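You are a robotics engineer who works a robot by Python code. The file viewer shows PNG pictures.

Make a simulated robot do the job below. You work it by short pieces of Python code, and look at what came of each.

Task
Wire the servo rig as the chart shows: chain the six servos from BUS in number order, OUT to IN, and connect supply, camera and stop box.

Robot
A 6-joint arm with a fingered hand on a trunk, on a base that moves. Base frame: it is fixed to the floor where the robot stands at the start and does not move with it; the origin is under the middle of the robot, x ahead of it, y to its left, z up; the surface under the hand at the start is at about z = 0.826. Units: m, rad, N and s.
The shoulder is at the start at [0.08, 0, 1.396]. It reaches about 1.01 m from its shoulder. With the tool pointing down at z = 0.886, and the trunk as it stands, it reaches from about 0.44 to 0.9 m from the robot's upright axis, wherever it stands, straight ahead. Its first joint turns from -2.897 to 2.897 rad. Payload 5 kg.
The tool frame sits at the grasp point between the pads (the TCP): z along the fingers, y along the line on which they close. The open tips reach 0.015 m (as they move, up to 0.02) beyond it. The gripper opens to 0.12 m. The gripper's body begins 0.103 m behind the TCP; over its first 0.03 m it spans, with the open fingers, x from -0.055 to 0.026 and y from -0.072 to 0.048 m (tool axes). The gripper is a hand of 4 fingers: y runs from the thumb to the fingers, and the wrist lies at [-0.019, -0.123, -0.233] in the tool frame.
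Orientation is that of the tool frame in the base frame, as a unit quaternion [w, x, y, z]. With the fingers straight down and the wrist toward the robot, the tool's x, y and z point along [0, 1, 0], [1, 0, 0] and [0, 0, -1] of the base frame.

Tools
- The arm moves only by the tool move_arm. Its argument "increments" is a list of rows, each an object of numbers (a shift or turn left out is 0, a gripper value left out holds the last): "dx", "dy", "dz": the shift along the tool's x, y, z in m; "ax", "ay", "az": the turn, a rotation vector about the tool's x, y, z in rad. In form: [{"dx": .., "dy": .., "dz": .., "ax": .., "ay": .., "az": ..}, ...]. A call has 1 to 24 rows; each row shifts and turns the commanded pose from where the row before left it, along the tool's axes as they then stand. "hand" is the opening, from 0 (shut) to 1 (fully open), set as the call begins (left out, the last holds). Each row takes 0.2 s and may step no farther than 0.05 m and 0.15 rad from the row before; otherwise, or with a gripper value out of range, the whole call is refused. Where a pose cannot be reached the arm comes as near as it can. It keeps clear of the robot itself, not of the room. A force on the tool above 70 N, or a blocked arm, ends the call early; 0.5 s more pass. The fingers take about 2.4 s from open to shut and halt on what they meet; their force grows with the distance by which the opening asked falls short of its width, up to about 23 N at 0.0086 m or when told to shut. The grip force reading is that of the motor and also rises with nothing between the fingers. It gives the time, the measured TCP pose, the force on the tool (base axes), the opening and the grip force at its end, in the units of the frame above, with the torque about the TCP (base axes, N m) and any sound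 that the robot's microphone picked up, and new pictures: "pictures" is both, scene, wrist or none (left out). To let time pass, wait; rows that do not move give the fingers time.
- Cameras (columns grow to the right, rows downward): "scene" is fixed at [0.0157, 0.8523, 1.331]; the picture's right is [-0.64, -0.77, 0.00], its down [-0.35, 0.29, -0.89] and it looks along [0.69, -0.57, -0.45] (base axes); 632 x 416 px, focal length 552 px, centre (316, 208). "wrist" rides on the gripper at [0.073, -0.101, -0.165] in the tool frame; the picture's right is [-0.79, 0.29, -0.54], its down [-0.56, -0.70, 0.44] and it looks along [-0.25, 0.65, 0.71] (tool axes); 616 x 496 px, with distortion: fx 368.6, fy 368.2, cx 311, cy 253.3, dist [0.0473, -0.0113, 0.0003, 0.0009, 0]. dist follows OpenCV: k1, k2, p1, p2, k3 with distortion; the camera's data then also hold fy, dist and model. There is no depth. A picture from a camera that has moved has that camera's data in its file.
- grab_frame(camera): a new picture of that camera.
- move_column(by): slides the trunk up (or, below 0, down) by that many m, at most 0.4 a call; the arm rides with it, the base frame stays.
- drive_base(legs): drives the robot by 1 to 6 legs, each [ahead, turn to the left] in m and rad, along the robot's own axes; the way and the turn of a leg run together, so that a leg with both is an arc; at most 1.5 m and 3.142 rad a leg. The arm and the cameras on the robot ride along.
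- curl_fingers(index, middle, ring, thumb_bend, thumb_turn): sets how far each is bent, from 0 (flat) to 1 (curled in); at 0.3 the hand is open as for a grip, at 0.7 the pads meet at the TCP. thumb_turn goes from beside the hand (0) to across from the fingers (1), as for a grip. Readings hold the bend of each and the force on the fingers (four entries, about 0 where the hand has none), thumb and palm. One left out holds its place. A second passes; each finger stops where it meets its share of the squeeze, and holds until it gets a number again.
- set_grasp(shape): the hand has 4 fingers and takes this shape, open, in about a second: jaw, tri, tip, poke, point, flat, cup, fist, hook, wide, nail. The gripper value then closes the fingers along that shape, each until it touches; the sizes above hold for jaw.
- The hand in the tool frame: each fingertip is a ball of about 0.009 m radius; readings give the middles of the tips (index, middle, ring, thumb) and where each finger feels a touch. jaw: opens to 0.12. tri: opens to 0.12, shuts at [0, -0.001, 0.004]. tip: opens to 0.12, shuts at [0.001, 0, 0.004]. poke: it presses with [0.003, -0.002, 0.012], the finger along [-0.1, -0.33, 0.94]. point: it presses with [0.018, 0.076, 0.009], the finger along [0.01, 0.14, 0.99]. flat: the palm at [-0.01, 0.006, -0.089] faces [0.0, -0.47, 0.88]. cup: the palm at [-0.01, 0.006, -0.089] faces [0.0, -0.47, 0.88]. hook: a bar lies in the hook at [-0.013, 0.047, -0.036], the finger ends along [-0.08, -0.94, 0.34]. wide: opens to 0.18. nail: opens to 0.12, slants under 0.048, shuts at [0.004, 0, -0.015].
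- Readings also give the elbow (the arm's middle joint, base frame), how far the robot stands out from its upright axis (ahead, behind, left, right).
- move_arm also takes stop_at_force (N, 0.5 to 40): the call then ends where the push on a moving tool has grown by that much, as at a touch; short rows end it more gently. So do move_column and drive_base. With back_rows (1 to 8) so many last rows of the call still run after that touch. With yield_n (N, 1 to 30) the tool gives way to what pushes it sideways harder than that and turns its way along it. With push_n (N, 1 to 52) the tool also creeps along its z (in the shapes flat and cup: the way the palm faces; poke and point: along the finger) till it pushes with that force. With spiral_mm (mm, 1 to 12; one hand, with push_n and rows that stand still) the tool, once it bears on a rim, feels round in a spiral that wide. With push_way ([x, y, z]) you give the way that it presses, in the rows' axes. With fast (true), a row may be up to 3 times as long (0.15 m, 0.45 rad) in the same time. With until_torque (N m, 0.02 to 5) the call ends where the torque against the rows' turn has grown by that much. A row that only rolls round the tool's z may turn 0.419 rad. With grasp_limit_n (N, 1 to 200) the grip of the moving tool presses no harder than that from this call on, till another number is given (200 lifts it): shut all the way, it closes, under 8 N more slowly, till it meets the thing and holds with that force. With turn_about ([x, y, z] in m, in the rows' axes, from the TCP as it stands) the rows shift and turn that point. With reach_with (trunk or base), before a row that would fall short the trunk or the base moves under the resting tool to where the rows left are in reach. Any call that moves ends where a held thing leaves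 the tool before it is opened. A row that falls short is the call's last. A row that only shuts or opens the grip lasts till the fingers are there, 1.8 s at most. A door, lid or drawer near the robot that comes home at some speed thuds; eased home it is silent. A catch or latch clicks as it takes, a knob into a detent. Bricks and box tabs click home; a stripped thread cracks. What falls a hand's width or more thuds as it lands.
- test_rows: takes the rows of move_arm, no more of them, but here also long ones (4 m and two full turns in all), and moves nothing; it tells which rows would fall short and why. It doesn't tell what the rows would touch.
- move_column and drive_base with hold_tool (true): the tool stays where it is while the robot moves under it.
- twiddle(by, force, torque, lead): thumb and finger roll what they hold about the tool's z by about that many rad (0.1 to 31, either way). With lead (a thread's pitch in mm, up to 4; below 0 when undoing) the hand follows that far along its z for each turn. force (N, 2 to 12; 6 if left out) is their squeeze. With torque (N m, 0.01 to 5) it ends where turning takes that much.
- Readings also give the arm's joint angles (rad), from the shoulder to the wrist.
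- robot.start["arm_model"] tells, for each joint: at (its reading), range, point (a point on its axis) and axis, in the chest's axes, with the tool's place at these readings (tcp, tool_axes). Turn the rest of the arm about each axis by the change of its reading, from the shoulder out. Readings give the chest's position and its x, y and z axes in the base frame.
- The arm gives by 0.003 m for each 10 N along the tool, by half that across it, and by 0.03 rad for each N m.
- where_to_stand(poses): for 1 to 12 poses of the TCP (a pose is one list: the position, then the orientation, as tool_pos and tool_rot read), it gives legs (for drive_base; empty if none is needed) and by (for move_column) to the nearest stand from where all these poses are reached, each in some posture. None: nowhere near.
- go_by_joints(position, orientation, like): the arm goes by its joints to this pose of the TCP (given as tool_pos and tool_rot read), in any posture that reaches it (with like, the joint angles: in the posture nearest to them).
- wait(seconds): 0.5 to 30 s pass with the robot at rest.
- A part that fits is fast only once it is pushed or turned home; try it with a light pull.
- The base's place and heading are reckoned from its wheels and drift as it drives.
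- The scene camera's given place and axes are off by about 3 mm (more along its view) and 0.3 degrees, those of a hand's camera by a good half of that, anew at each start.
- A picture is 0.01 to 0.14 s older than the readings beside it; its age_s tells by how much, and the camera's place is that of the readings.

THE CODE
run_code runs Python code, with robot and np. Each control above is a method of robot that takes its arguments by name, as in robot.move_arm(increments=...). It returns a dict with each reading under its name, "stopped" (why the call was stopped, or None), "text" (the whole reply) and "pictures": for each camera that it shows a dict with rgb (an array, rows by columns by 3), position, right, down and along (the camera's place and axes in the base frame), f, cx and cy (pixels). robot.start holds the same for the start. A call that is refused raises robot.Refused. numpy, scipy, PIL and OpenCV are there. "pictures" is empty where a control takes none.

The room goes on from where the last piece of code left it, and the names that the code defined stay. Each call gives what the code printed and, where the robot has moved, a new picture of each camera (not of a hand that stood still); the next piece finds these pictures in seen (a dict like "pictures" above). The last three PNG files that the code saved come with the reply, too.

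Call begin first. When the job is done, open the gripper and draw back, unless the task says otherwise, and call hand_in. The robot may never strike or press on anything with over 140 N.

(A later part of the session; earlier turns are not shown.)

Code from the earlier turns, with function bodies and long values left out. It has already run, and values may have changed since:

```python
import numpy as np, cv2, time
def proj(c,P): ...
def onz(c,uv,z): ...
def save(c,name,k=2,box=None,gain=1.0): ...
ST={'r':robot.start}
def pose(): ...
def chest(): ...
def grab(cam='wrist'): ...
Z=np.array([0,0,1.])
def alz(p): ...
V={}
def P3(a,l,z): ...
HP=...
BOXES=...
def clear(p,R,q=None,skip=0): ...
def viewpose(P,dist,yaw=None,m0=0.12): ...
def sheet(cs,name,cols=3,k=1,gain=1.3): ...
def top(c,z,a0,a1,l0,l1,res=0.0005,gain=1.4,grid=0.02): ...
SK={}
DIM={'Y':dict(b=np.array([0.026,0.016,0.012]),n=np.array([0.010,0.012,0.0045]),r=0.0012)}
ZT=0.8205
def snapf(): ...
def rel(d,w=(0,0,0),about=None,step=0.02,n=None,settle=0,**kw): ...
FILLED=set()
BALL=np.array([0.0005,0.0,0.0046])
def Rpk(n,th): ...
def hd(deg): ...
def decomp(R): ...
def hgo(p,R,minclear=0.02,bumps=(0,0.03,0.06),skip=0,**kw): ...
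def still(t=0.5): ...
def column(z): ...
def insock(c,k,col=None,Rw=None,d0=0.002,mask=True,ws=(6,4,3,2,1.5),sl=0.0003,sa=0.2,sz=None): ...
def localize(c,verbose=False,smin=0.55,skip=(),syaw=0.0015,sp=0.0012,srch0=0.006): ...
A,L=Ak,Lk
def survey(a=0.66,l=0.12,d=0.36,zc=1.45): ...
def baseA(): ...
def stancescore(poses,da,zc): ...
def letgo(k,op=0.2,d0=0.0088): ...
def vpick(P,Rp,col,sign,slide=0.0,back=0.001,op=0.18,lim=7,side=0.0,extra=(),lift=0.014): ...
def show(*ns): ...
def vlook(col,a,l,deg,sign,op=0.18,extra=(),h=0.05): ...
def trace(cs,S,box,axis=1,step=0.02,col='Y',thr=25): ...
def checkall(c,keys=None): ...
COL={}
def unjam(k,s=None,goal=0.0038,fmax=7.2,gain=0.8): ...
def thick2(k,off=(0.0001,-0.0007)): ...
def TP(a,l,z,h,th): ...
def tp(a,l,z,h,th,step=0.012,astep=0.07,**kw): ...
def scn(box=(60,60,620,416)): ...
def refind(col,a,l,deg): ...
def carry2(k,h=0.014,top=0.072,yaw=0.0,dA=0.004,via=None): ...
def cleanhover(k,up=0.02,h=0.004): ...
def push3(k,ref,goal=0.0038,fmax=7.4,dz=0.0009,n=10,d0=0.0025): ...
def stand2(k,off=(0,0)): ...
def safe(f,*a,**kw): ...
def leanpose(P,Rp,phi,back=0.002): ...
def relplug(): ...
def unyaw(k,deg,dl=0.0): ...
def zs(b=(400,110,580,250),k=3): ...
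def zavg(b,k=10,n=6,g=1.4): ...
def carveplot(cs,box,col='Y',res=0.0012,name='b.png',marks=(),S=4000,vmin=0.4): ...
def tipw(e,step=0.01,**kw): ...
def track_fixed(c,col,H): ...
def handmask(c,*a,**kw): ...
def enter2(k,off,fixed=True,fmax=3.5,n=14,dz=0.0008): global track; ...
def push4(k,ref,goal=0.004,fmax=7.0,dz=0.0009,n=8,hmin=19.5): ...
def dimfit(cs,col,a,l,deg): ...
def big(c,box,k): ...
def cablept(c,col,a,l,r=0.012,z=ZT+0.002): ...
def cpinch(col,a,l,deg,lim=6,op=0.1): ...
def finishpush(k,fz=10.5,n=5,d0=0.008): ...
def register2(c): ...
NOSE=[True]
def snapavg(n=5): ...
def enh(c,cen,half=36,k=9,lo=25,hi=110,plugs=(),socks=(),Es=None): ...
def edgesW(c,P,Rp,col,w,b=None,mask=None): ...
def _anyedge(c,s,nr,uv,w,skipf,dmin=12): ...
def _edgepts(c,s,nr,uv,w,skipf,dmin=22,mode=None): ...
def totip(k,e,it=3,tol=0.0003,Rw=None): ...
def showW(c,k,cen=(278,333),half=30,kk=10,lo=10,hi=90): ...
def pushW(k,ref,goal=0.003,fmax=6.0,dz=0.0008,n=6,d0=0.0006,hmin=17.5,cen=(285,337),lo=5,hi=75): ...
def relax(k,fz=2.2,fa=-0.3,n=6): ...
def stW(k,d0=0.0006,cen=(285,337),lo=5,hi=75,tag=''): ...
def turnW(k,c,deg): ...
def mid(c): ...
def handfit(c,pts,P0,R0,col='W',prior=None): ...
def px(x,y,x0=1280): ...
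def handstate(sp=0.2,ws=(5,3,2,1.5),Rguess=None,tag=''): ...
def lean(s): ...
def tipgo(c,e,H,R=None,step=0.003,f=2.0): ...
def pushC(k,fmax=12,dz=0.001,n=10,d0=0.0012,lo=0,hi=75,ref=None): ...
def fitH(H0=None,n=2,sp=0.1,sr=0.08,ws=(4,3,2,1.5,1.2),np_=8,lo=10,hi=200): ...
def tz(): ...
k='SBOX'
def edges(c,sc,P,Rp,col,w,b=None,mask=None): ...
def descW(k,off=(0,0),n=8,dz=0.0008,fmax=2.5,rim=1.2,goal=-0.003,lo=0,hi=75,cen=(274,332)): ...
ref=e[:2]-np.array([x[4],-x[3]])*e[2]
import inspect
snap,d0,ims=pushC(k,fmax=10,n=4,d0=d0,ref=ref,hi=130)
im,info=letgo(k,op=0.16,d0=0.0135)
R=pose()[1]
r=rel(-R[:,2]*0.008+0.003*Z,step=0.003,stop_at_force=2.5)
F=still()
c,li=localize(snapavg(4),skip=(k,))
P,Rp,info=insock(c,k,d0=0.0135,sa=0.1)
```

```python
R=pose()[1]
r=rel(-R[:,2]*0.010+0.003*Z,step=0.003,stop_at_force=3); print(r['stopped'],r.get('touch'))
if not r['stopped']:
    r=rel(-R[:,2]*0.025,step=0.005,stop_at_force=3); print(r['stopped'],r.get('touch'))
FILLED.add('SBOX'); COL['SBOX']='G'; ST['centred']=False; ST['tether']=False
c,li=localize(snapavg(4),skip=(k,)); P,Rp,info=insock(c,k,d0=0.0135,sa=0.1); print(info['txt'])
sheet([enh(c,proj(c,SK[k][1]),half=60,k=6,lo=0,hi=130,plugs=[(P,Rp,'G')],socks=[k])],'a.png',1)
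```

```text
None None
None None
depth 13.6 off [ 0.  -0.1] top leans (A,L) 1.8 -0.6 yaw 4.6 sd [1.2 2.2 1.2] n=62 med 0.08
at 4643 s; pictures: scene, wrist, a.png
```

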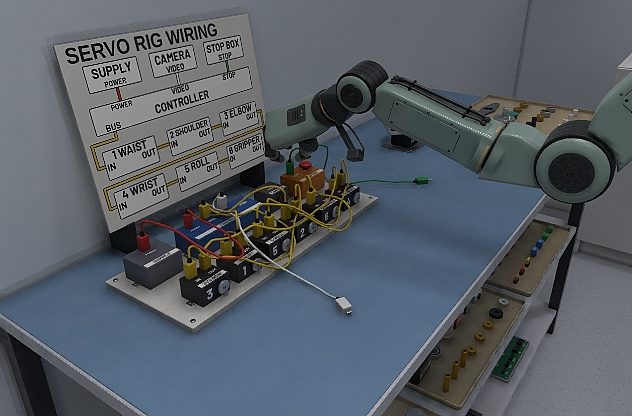

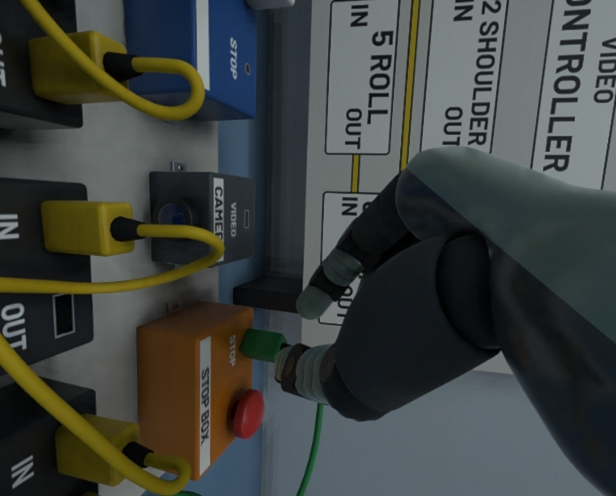

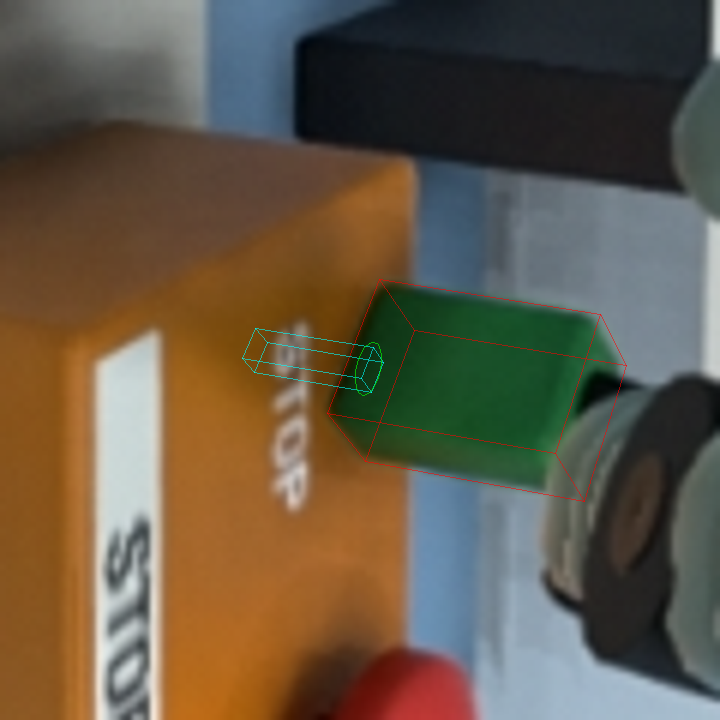

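```python
R=pose()[1]
r=rel(-R[:,2]*0.03+0.01*Z,step=0.008,stop_at_force=3); print(r['stopped'],r.get('touch'))
r=rel(0.04*Z-0.02*A,step=0.01,stop_at_force=3); print(r['stopped'],r.get('touch'))
print(alz(pose()[0]))
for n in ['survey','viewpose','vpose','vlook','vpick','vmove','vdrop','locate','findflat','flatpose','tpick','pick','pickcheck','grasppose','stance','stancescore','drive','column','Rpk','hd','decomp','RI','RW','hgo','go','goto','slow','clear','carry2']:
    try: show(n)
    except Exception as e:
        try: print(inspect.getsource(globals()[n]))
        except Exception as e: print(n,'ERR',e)
```

```text
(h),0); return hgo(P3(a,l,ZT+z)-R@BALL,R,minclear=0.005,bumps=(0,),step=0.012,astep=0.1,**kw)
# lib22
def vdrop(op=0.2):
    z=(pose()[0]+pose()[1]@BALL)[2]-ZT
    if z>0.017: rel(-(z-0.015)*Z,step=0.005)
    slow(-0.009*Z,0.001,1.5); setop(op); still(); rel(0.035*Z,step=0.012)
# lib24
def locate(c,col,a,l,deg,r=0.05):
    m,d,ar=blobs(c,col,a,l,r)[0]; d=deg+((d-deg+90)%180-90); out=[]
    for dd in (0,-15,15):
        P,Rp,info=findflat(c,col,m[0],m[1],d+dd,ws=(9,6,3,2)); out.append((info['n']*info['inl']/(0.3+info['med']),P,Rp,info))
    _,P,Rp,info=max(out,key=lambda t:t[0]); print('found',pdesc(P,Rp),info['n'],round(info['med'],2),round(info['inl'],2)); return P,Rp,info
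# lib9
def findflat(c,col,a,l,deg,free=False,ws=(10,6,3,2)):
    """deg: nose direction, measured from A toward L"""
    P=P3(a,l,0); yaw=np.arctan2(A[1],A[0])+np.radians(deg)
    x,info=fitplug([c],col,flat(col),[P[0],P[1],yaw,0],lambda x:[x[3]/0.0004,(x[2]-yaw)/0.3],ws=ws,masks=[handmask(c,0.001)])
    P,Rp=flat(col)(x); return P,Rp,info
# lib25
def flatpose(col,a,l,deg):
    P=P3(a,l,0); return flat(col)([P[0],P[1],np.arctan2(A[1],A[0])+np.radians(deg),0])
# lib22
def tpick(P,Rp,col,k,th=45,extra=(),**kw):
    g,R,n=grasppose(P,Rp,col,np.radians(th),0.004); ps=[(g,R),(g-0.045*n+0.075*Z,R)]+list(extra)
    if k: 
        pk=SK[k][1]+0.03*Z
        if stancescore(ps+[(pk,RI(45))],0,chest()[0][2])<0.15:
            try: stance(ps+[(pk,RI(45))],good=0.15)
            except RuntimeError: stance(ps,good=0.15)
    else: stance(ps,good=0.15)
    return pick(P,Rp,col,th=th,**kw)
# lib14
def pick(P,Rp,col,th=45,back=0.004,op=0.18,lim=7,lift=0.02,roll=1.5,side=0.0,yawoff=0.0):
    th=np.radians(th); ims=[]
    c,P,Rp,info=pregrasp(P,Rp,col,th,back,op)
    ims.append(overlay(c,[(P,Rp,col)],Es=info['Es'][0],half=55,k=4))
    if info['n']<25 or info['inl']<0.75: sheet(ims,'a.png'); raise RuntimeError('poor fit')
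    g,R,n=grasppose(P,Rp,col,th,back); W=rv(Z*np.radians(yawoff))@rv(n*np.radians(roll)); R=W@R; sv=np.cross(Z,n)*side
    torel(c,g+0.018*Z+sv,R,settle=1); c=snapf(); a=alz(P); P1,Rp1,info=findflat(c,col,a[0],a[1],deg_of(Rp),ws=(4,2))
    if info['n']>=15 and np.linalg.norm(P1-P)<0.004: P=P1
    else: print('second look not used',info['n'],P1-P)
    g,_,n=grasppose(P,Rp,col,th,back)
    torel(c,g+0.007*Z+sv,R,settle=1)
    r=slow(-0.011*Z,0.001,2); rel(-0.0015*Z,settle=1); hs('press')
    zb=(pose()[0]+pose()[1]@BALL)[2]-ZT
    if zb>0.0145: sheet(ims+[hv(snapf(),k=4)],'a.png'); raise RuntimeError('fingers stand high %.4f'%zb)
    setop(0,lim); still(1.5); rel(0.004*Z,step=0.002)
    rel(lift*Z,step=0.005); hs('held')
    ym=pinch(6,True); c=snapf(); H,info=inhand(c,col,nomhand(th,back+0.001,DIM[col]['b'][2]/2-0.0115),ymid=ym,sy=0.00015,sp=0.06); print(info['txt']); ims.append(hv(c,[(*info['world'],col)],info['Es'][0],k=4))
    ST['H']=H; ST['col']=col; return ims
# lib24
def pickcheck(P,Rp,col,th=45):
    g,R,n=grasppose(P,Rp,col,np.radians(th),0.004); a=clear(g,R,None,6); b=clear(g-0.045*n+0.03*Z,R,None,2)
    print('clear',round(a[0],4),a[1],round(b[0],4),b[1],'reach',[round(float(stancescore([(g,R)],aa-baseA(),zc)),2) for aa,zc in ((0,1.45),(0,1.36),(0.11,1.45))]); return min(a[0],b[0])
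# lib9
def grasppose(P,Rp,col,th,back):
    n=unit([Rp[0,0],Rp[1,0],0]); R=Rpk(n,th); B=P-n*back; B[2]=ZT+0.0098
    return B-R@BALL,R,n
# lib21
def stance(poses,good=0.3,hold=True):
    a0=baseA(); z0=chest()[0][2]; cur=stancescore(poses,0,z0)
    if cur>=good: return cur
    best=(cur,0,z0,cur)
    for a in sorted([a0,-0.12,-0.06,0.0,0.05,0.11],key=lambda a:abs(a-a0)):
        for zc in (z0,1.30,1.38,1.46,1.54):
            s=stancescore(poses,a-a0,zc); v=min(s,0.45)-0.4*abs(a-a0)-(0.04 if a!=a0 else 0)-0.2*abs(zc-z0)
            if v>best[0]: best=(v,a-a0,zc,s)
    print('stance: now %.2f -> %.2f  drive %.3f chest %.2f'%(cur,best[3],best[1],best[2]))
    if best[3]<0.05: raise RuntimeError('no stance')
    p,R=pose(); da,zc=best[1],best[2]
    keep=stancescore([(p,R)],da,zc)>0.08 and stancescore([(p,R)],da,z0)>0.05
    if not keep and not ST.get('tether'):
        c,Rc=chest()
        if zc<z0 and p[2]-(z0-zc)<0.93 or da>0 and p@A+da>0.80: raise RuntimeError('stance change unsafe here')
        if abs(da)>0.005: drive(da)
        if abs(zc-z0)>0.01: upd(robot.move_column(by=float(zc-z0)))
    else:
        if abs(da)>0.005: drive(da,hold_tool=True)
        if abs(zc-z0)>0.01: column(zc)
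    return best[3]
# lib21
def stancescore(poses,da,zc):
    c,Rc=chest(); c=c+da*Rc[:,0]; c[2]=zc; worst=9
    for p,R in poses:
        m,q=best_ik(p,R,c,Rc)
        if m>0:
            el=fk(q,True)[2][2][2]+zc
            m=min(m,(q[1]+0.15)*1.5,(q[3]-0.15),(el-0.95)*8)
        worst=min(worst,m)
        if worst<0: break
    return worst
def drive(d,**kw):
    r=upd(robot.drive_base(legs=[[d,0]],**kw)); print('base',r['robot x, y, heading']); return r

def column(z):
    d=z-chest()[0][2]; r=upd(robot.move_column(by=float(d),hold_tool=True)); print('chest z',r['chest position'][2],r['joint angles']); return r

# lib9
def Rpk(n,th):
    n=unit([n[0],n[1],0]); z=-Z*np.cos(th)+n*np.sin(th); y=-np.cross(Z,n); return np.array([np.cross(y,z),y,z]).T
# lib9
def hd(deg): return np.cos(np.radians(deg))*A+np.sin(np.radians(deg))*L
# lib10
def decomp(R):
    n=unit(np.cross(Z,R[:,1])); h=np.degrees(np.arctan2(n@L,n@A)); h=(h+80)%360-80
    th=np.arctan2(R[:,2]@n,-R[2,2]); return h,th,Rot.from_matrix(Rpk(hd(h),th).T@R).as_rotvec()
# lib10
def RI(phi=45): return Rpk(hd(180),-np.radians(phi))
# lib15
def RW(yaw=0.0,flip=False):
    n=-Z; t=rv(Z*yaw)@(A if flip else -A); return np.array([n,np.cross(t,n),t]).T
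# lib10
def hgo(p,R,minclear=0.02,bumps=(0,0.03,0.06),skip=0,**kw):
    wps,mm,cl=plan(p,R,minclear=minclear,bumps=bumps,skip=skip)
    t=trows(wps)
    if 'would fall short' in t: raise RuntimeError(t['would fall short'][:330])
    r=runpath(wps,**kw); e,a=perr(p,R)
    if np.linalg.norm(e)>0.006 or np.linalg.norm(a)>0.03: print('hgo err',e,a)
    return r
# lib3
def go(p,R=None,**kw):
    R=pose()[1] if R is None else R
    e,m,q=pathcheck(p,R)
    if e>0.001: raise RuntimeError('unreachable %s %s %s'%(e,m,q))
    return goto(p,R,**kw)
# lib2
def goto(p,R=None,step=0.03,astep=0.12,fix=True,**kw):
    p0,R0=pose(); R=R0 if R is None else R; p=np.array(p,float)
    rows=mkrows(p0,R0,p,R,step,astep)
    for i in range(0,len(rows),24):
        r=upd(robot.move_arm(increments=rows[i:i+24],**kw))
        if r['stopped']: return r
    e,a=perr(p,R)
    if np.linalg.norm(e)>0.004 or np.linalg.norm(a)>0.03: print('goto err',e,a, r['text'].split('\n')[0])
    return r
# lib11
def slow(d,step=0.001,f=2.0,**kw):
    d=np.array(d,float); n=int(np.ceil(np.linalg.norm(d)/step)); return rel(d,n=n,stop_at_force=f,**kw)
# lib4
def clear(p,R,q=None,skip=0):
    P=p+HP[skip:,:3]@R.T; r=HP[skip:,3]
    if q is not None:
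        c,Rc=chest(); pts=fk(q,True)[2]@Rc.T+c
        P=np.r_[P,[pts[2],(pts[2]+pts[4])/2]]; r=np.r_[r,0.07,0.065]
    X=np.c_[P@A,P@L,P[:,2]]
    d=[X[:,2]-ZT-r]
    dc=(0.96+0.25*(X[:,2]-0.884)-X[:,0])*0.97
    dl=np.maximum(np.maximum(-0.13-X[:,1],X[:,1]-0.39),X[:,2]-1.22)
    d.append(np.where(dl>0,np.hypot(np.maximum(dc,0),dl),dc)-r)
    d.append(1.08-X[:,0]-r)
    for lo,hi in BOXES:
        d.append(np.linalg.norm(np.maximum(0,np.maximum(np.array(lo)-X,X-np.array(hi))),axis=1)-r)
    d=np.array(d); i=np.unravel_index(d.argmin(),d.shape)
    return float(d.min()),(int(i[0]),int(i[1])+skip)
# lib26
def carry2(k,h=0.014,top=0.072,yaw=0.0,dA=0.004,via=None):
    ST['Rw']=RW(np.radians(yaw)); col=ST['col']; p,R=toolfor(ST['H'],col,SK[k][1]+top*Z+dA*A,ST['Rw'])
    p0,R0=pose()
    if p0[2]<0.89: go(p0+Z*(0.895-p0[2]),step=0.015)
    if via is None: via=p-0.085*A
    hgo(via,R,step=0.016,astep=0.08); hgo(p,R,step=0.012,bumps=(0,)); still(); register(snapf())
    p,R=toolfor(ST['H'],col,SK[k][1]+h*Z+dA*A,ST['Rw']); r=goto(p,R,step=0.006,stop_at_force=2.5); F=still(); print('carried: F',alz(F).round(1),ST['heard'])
at 4648 s; pictures: scene, wrist
```

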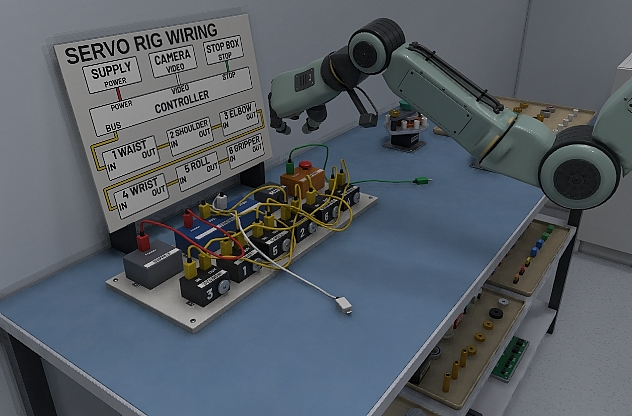

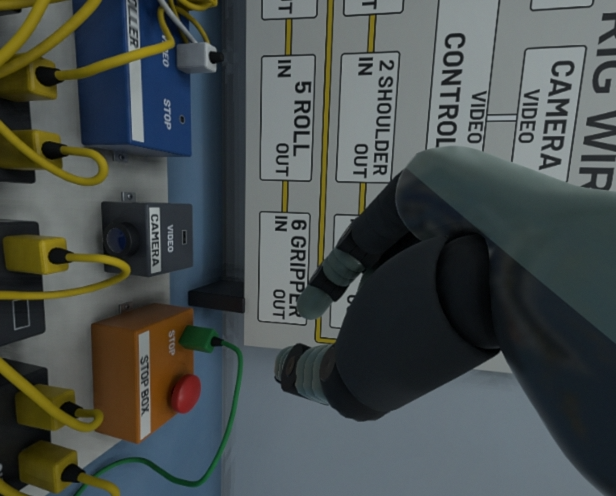

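```python
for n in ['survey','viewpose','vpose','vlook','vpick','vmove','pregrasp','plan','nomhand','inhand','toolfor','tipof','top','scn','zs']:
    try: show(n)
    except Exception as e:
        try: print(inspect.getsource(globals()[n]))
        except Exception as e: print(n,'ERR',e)
print(DIM, BALL)
```

```text
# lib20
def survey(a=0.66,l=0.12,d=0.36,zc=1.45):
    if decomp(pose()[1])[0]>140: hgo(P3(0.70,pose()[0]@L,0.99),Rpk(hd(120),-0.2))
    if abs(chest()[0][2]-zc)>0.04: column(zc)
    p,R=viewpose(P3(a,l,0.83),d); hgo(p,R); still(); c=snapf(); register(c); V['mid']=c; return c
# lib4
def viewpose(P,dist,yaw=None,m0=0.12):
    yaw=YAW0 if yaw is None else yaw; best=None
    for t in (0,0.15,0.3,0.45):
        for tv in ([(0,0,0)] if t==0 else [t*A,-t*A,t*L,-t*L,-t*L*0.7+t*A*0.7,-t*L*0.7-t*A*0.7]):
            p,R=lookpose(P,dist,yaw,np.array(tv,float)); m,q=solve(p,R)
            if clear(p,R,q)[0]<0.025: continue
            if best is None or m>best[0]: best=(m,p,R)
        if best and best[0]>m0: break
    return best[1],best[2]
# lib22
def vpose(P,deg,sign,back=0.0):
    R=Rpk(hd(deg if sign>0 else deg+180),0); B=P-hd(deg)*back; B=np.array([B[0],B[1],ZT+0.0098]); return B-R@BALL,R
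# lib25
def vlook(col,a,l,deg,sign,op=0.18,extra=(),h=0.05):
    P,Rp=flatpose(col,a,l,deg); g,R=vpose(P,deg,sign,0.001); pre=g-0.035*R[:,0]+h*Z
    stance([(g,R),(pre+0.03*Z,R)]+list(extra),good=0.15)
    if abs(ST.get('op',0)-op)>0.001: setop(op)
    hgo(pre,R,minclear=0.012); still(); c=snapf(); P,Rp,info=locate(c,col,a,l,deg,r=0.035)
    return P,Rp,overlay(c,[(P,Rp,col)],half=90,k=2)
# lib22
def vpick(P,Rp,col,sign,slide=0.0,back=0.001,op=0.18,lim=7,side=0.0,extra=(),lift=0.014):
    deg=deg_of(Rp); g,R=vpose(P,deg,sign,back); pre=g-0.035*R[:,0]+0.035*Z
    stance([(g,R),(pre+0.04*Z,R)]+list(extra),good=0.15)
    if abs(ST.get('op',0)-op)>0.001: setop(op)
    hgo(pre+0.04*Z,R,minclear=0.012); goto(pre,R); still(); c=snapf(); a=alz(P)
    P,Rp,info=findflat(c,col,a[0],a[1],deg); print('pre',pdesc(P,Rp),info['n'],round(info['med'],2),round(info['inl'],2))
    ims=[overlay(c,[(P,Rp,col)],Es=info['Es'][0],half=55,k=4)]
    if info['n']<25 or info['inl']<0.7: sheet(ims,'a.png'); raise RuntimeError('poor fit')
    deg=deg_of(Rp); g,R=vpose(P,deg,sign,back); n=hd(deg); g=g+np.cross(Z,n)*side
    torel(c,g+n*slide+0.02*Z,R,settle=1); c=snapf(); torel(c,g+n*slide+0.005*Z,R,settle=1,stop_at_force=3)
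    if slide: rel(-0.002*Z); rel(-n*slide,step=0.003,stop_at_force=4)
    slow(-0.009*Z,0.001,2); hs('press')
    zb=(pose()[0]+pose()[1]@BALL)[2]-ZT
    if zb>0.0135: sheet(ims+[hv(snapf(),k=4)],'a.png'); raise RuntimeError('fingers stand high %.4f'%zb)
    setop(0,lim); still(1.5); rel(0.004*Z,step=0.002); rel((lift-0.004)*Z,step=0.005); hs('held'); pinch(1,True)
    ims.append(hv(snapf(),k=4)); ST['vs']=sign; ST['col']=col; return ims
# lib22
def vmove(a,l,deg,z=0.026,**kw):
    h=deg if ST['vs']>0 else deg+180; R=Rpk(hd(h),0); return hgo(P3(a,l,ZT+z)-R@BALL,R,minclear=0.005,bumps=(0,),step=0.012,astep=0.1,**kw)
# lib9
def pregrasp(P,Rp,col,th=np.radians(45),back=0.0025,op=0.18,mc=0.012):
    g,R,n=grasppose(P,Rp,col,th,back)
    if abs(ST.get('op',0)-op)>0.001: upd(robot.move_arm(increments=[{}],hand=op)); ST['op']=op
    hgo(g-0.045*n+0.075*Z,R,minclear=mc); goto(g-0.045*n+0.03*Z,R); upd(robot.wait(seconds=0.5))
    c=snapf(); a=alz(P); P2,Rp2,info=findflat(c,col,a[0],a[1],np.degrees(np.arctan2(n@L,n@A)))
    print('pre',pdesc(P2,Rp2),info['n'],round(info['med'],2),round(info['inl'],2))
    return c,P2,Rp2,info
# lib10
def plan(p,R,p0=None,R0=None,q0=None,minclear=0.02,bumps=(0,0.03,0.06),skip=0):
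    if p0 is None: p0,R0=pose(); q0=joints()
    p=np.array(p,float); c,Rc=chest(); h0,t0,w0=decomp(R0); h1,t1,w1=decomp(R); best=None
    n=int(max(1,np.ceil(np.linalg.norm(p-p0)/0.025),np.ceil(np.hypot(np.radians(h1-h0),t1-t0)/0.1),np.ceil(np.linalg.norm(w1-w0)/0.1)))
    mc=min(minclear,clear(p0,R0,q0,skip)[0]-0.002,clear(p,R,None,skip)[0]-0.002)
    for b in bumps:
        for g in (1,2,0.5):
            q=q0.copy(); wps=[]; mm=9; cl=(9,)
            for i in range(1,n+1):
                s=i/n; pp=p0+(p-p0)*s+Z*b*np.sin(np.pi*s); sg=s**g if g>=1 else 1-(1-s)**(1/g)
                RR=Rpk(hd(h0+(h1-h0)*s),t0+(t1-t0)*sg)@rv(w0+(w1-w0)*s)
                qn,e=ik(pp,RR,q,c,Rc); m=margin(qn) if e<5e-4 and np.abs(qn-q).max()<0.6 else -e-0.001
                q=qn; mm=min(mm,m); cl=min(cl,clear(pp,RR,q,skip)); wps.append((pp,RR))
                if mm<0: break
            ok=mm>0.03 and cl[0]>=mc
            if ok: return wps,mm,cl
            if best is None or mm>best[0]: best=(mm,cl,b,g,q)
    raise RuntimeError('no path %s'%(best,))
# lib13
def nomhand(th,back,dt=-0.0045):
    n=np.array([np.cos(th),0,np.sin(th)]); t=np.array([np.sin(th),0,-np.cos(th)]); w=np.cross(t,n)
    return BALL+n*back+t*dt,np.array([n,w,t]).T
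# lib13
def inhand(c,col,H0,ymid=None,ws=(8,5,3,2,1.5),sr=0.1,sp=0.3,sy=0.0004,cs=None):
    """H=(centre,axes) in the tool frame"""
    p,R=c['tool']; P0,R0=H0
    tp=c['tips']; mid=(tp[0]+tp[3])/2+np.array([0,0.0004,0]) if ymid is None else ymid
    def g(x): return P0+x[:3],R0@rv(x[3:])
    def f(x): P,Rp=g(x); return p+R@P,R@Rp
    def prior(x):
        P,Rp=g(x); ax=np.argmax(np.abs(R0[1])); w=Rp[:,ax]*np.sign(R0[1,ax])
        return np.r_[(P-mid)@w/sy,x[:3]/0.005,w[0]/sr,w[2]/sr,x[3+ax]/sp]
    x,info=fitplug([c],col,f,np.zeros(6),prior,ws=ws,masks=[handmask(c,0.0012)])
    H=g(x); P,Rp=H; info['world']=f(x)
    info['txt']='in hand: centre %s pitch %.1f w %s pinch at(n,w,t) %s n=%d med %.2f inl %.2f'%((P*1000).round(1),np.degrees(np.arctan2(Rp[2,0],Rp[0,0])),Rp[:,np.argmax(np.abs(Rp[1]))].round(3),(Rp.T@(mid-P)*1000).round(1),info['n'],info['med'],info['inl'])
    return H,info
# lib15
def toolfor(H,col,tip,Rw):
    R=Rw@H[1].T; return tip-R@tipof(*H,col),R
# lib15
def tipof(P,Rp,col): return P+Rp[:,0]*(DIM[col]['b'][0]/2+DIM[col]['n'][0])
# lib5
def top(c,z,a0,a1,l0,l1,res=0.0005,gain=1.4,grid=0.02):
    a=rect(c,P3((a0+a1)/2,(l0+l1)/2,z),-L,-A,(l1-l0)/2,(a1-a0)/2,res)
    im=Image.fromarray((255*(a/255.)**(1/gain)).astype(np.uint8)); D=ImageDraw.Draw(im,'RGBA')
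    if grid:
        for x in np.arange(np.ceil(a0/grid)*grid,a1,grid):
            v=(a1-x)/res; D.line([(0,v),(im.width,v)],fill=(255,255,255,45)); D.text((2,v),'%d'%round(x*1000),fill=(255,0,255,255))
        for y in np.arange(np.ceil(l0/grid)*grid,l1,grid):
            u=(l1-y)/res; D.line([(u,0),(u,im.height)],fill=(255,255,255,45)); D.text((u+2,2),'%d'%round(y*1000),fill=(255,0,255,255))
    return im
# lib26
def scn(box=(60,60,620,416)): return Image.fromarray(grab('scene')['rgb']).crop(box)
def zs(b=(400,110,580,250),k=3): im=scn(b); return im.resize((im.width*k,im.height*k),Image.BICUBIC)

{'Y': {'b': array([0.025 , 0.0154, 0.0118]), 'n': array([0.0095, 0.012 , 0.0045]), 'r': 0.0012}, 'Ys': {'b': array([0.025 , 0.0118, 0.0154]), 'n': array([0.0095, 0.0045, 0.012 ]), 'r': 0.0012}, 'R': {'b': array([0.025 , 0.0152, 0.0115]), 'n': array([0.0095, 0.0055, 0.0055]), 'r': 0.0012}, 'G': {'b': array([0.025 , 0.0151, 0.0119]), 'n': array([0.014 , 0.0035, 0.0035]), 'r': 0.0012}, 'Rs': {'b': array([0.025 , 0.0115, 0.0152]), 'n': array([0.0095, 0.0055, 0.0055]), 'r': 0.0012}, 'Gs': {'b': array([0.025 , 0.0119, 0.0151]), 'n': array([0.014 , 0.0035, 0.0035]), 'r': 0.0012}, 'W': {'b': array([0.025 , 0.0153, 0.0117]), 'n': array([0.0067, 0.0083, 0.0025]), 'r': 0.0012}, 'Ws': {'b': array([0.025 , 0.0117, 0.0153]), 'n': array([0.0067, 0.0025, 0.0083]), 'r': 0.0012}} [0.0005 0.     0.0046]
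at 4648 s; pictures: none, as the robot has not moved
```

```python
print(alz(pose()[0]),decomp(pose()[1]),baseA())
hgo(P3(0.70,0.0,1.0),Rpk(hd(110),-0.3))
c=survey(a=0.72,l=-0.10,d=0.36,zc=1.45)
save(top(c,ZT+0.004,0.50,0.98,-0.36,0.2,res=0.0005),'a.png')
```

```text
[0.8395 0.0264 0.9915] (np.float64(128.0206711282075), np.float64(-0.7838807570782041), array([-0.0037,  0.    ,  0.0037])) 0.050188844106409024
chest z 1.4509 [-0.012, 0.253, 0.0, 1.927, -0.028, -1.482, -0.443]
loc [-1.1  0.3 -0.3] rot [-0.1  0.1 -1.2] sd [0.27 0.21 0.46] n 14 med err 0.08 max 0.25
Traceback (most recent call last):
  File "code439", line 5, in <module>
    save(top(c,ZT+0.004,0.50,0.98,-0.36,0.2,res=0.0005),'a.png')
    ~~~~^^^^^^^^^^^^^^^^^^^^^^^^^^^^^^^^^^^^^^^^^^^^^^^^^^^^^^^^
TypeError: a bytes-like object is required, not 'Image'
at 4654 s; pictures: scene, wrist
```

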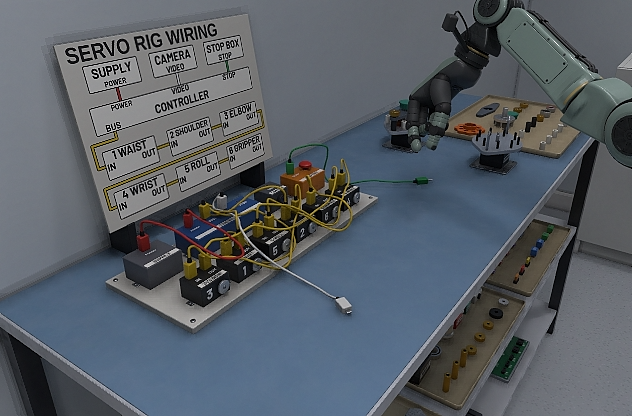

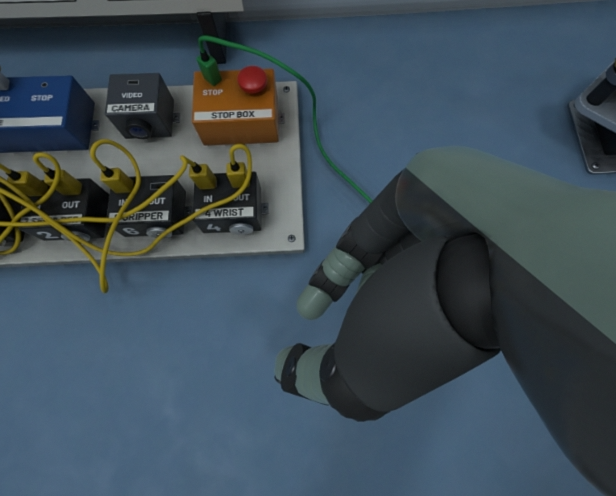

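```python
p,R=viewpose(P3(0.70,-0.21,0.83),0.34); hgo(p,R); still(); c=snapf(); V['gr']=c
top(c,ZT+0.004,0.52,0.98,-0.40,0.1,res=0.0005).save('a.png')
NOSE[0]=False
sc=grab('scene'); print(alz(onz(sc,(421,181),ZT+0.006)) )
```

```text
[ 0.6864 -0.2664  0.8265]
at 4656 s; pictures: scene, wrist, a.png
```

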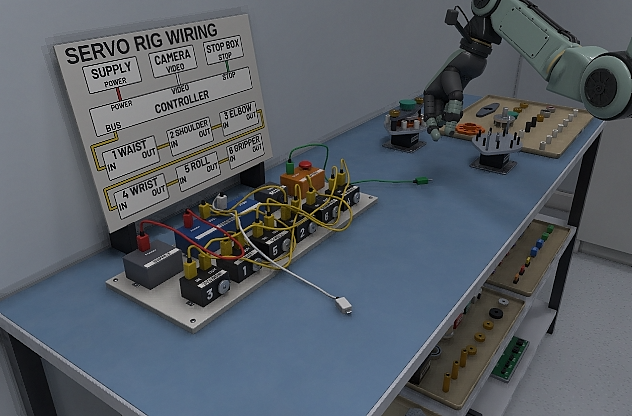

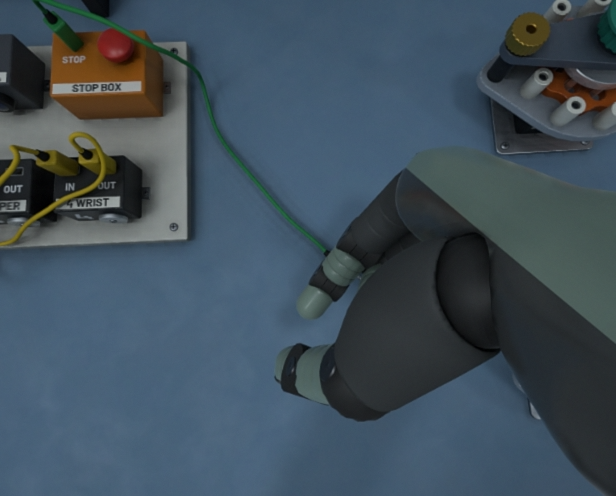

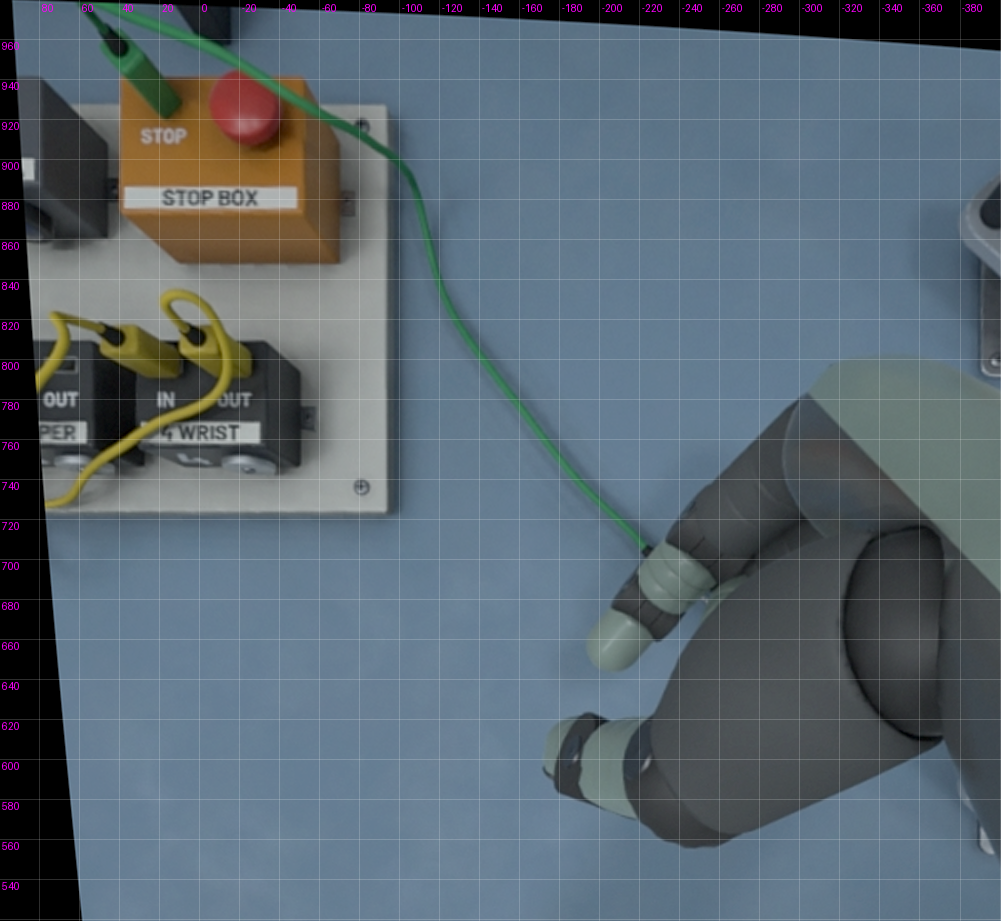

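```python
anc=P3(0.8895,-0.014,0.915)
def vp(a,l,z,h): R=Rpk(hd(h),0); return P3(a,l,z)-R@BALL,R
way=[(0.688,-0.243,0.83,50),(0.70,-0.225,0.97,48),(0.71,-0.20,1.10,45),(0.65,-0.11,1.11,25),(0.63,0.0,1.11,0),(0.66,0.11,1.10,-25),(0.63,0.125,0.98,-28),(0.62,0.13,0.83,-30)]
for w in way:
    print(w,'chord %.3f'%np.linalg.norm(P3(*w[:3])-anc),[round(float(stancescore([vp(*w)],0,zc)),2) for zc in (1.38,1.45,1.505,1.55)],'base0',[round(float(stancescore([vp(*w)],-0.05,zc)),2) for zc in (1.38,1.45,1.505,1.55)], round(clear(*vp(*w))[0],3))
```

```text
(0.688, -0.243, 0.83, 50) chord 0.317 [0.4, 0.63, 0.64, 0.69] base0 [0.56, 0.82, 0.86, 0.64] 0.001
(0.7, -0.225, 0.97, 48) chord 0.289 [0.37, 0.54, 0.69, 0.66] base0 [0.43, 0.6, 0.74, 0.84] 0.1
(0.71, -0.2, 1.1, 45) chord 0.318 [0.06, 0.21, 0.34, 0.45] base0 [0.15, 0.29, 0.41, 0.51] 0.195
(0.65, -0.11, 1.11, 25) chord 0.323 [-0.08, -0.02, 0.06, 0.16] base0 [-0.05, 0.01, 0.12, 0.21] 0.253
(0.63, 0.0, 1.11, 0) chord 0.325 [-0.18, -0.14, -0.11, -0.07] base0 [-0.15, -0.11, -0.08, -0.04] 0.255
(0.66, 0.11, 1.1, -25) chord 0.320 [-0.27, -0.23, -0.19, -0.15] base0 [-0.22, -0.18, -0.13, -0.09] 0.232
(0.63, 0.125, 0.98, -28) chord 0.301 [-0.24, -0.17, -0.11, -0.06] base0 [-0.18, -0.11, -0.05, 0.01] 0.138
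(0.62, 0.13, 0.83, -30) chord 0.317 [-0.09, -0.01, 0.2, -0.01] base0 [-0.04, 0.18, -0.03, -0.05] 0.001
at 4656 s; pictures: none, as the robot has not moved
```

```python
def vp(a,l,z,h,t=0): R=Rpk(hd(h),np.radians(t)); return P3(a,l,z)-R@BALL,R
for w in way:
    print(w)
    for dh in (0,180):
        print('   dh',dh,[(t,[round(float(stancescore([vp(*w[:3],w[3]+dh,t)],0,zc)),2) for zc in (1.45,1.52)]) for t in ((0,20,35) if dh==0 else (0,-20,20))])
```

```text
(0.688, -0.243, 0.83, 50)
   dh 0 [(0, [0.63, 0.66]), (20, [0.55, 0.6]), (35, [0.54, 0.62])]
   dh 180 [(0, [-0.07, -0.11]), (-20, [-0.07, -0.1]), (20, [-0.1, -0.12])]
(0.7, -0.225, 0.97, 48)
   dh 0 [(0, [0.54, 0.67]), (20, [0.63, 0.56]), (35, [0.56, 0.51])]
   dh 180 [(0, [-0.02, -0.04]), (-20, [-0.01, -0.04]), (20, [-0.05, -0.07])]
(0.71, -0.2, 1.1, 45)
   dh 0 [(0, [0.21, 0.37]), (20, [0.34, 0.52]), (35, [0.5, 0.6])]
   dh 180 [(0, [-0.1, -0.01]), (-20, [-0.13, -0.07]), (20, [-0.06, -0.05])]
(0.65, -0.11, 1.11, 25)
   dh 0 [(0, [-0.02, 0.09]), (20, [0.13, 0.33]), (35, [0.24, 0.25])]
   dh 180 [(0, [-0.2, -0.15]), (-20, [-0.14, -0.1]), (20, [-0.22, -0.15])]
(0.63, 0.0, 1.11, 0)
   dh 0 [(0, [-0.14, -0.1]), (20, [-0.06, 0.0]), (35, [0.08, 0.22])]
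   dh 180 [(0, [-0.12, -0.07]), (-20, [-0.05, 0.02]), (20, [-0.16, -0.11])]
(0.66, 0.11, 1.1, -25)
   dh 0 [(0, [-0.23, -0.18]), (20, [-0.15, -0.11]), (35, [-0.09, -0.05])]
   dh 180 [(0, [0.01, 0.15]), (-20, [0.16, 0.34]), (20, [-0.03, 0.05])]
(0.63, 0.125, 0.98, -28)
   dh 0 [(0, [-0.17, -0.09]), (20, [-0.1, -0.04]), (35, [-0.05, -0.0])]
   dh 180 [(0, [0.26, 0.42]), (-20, [0.41, 0.32]), (20, [0.14, 0.28])]
(0.62, 0.13, 0.83, -30)
   dh 0 [(0, [-0.01, 0.29]), (20, [0.06, 0.19]), (35, [0.13, -0.02])]
   dh 180 [(0, [0.48, 0.5]), (-20, [0.23, 0.24]), (20, [0.46, 0.64])]
at 4656 s; pictures: none, as the robot has not moved
```

```python
print(BOXES)
for a,l in ((0.61,0.13),(0.60,0.14),(0.595,0.15),(0.59,0.12),(0.60,0.16)):
    for h in (150,160,170):
        R=Rpk(hd(h),np.radians(47)); p=P3(a,l,ZT+0.018)-hd(h)*0.004-R@BALL
        print(a,l,h,'clear %.3f %s'%clear(p,R,None,6),'tilted',[round(float(stancescore([(p,R)],da,zc)),2) for da,zc in ((0,1.38),(-0.05,1.38),(-0.05,1.45),(0,1.45))],'vdrop',[round(float(stancescore([vp(a,l,0.83,h-180),vp(a,l,0.86,h-180)],0,zc)),2) for zc in (1.48,1.505,1.53)])
```

```text
[((0.735, -0.055, 0), (0.795, 0.395, 0.869)), ((0.835, -0.08, 0), (0.905, 0.41, 0.876)), ((0.84, -0.09, 0), (0.905, -0.03, 0.9)), ((0.575, -0.5, 0), (0.68, -0.355, 0.913)), ((0.75, -0.5, 0), (0.92, -0.35, 0.95)), ((0.53, -0.5, 0), (0.68, -0.375, 0.9))]
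0.61 0.13 150 clear 0.001 (3, 8) tilted [0.2, 0.06, -0.04, 0.06] vdrop [-0.02, 0.04, 0.14]
0.61 0.13 160 clear -0.000 (3, 8) tilted [0.17, -0.03, -0.06, -0.03] vdrop [-0.0, 0.07, 0.15]
0.61 0.13 170 clear 0.001 (3, 8) tilted [-0.01, -0.05, -0.08, -0.05] vdrop [0.03, 0.1, 0.18]
0.6 0.14 150 clear 0.009 (3, 8) tilted [0.19, 0.32, -0.03, 0.36] vdrop [-0.02, 0.02, 0.12]
0.6 0.14 160 clear 0.008 (3, 8) tilted [0.15, -0.02, -0.05, -0.02] vdrop [-0.01, 0.05, 0.13]
0.6 0.14 170 clear 0.009 (3, 8) tilted [0.06, -0.05, -0.08, -0.04] vdrop [0.02, 0.08, 0.16]
0.595 0.15 150 clear 0.014 (3, 8) tilted [0.19, 0.31, -0.03, 0.37] vdrop [-0.03, 0.02, 0.11]
0.595 0.15 160 clear 0.012 (3, 8) tilted [0.14, -0.02, -0.04, -0.01] vdrop [-0.02, 0.04, 0.12]
0.595 0.15 170 clear 0.014 (3, 8) tilted [0.16, -0.04, -0.07, -0.04] vdrop [0.01, 0.08, 0.15]
0.59 0.12 150 clear 0.018 (3, 8) tilted [0.15, 0.26, -0.03, 0.33] vdrop [-0.04, -0.0, 0.07]
0.59 0.12 160 clear 0.017 (3, 8) tilted [0.1, -0.01, -0.05, -0.01] vdrop [-0.02, 0.02, 0.1]
0.59 0.12 170 clear 0.019 (3, 8) tilted [0.1, -0.04, -0.07, -0.04] vdrop [0.0, 0.07, 0.14]
0.6 0.16 150 clear 0.009 (3, 8) tilted [0.22, 0.33, -0.03, 0.38] vdrop [-0.02, 0.04, 0.14]
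0.6 0.16 160 clear 0.008 (3, 8) tilted [0.17, -0.02, -0.05, -0.02] vdrop [-0.01, 0.05, 0.14]
0.6 0.16 170 clear 0.009 (3, 8) tilted [0.06, -0.05, -0.08, -0.04] vdrop [0.02, 0.09, 0.16]
at 4656 s; pictures: none, as the robot has not moved
```

```python
print(HP[6:12])
column(1.52)
P,Rp,im=vlook('G',0.688,-0.243,-130,-1)
sheet([im],'a.png',1)
```

```text
[[ 0.005 -0.035 -0.04   0.014]
 [ 0.012  0.04  -0.1    0.015]
 [-0.04   0.04  -0.1    0.015]
 [ 0.01  -0.035 -0.1    0.02 ]
 [-0.019 -0.06  -0.15   0.045]
 [ 0.078 -0.11  -0.172  0.025]]
chest z 1.5192 [0.579, 0.496, 0.0, 1.244, 0.349, -1.688, 0.103]
found A 0.6894 L -0.2382 z 0.8265 deg -130.0 72 0.04 1.0
at 4661 s; pictures: scene, wrist, a.png
```

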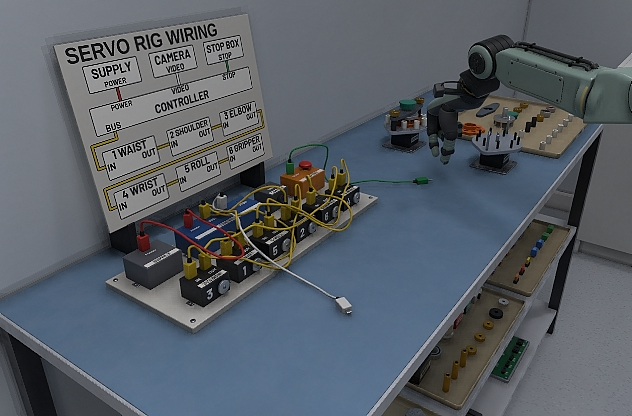

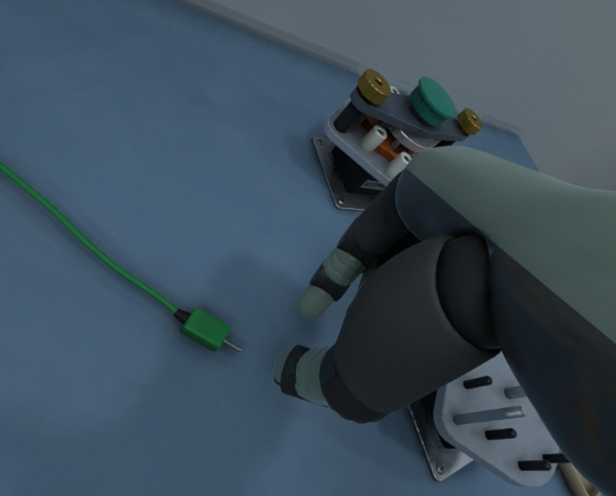

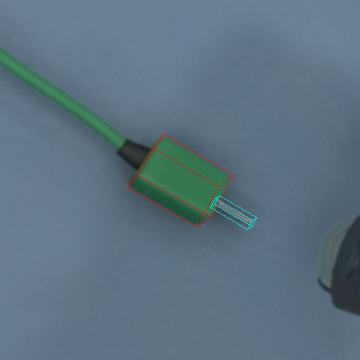

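```python
ims=vpick(P,Rp,'G',-1,lim=8); ST['tether']=True
print(ST['r']['touch'],ST['r']['finger forces'])
sheet(ims,'a.png',2)
```

```text
pre A 0.6903 L -0.2374 z 0.8265 deg -129.9 75 0.04 1.0
STOPPED: stopped in row 7: the force on the tool changed by as much as was asked; th
press z 0.8365 F [-0.1  0.   0.9] ff [0.6, 0.1, 0.1, 0.1] w 0.0199 tips [0.0017, 0.0203, 0.0056] [0.0002, -0.0211, 0.0037] ['touch: [[0.005, 0.0227, 0.0161], -, -, -]']
held z 0.8495 F [ 0.1 -0.4  0.3] ff [7.6, 0.1, 0.1, 7.6] w 0.0092 tips [0.002, 0.0152, 0.0052] [0.0008, -0.0144, 0.0044] ['touch: [[0.0019, 0.0075, 0.0049], -, -, [0.0011, -0.0081, 0.0049]]']
[[0.0023, 0.0084, 0.0054], None, None, [0.0012, -0.0077, 0.0041]] [7.6, 0.1, 0.0, 0.0, 7.6, 0.1]
at 4673 s; pictures: scene, wrist, a.png
```

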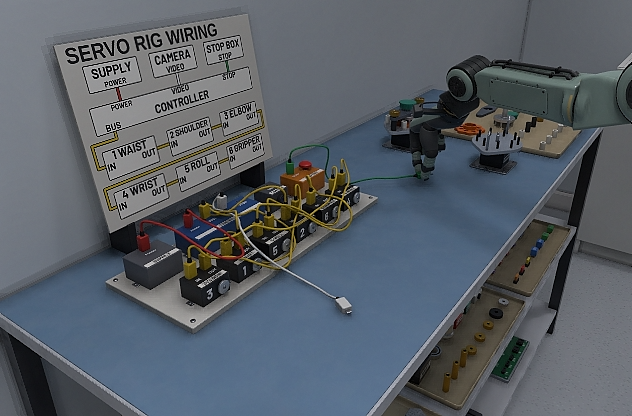

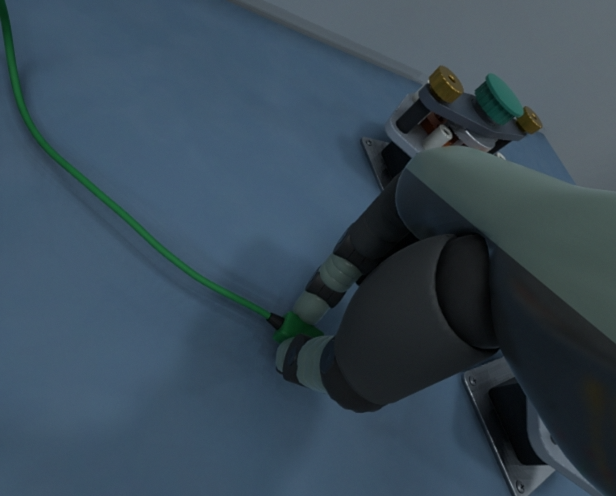

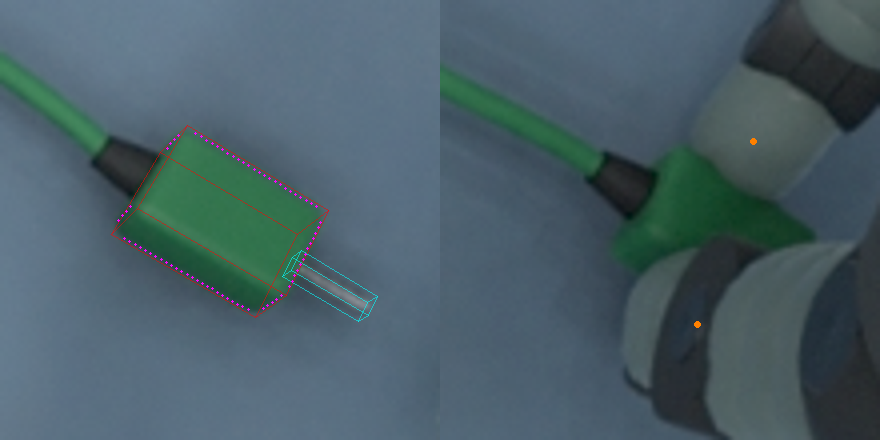

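```python
def vgo(a,l,z,h,t=0,**kw):
    p,R=vp(a,l,z,h,t); r=hgo(p,R,minclear=0.005,bumps=(0,),step=0.012,astep=0.08,**kw); F=still(); pinch(1,True)
    print((a,l,z,h,t),'F',alz(F).round(1),'ff',ST['r']['finger forces'][0],'chord %.3f'%np.linalg.norm(P3(a,l,z)-anc),r['stopped']); return r
vgo(0.70,-0.225,0.97,48,5); i1=zs((230,40,500,250),2)
vgo(0.71,-0.195,1.10,45,20); i2=zs((230,40,500,250),2)
sheet([i1,i2],'a.png',2)
```

```text
(0.7, -0.225, 0.97, 48, 5) F [-0.2  0.   0.3] ff 8.2 chord 0.289 None
(0.71, -0.195, 1.1, 45, 20) F [-0.3  0.3  0. ] ff 8.2 chord 0.315 None
at 4680 s; pictures: scene, wrist, a.png
```

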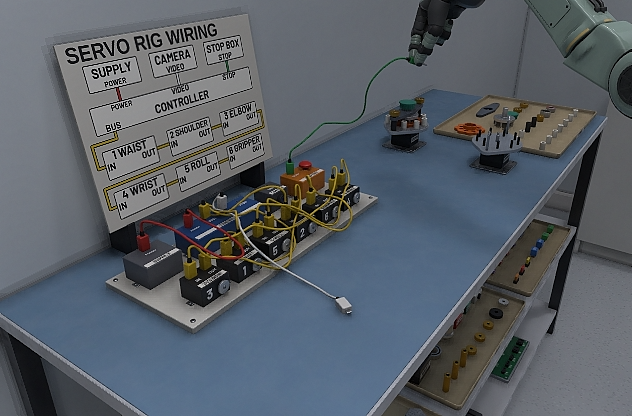

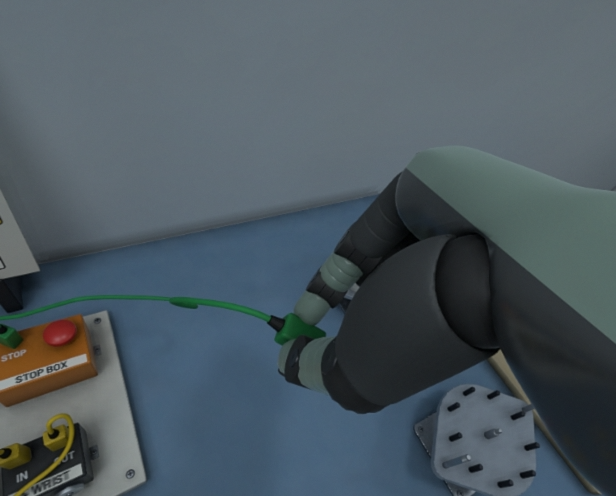

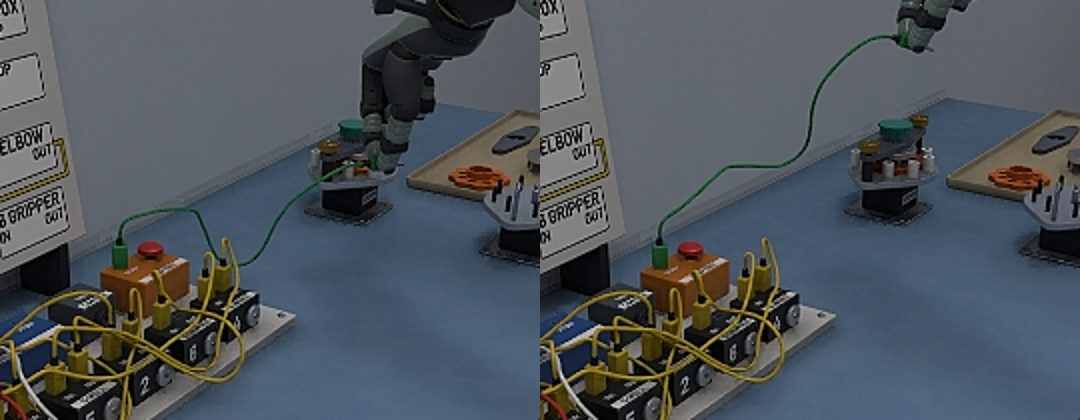

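```python
ims=[]
for w in ((0.66,-0.11,1.11,35,25),(0.64,0.0,1.10,25,30),(0.63,0.09,1.06,15,30)):
    print(round(float(stancescore([vp(*w)],0,chest()[0][2])),2))
    vgo(*w); ims.append(zs((200,20,500,330),2))
sheet(ims,'a.png',3)
```

```text
0.4
(0.66, -0.11, 1.11, 35, 25) F [ 0.1  0.  -0.4] ff 8.2 chord 0.316 None
0.27
(0.64, 0.0, 1.1, 25, 30) F [ 0.3 -0.4  0. ] ff 7.7 chord 0.311 None
0.31
(0.63, 0.09, 1.06, 15, 30) F [-0.4 -0.2 -0.1] ff 8.7 chord 0.315 None
at 4691 s; pictures: scene, wrist, a.png
```

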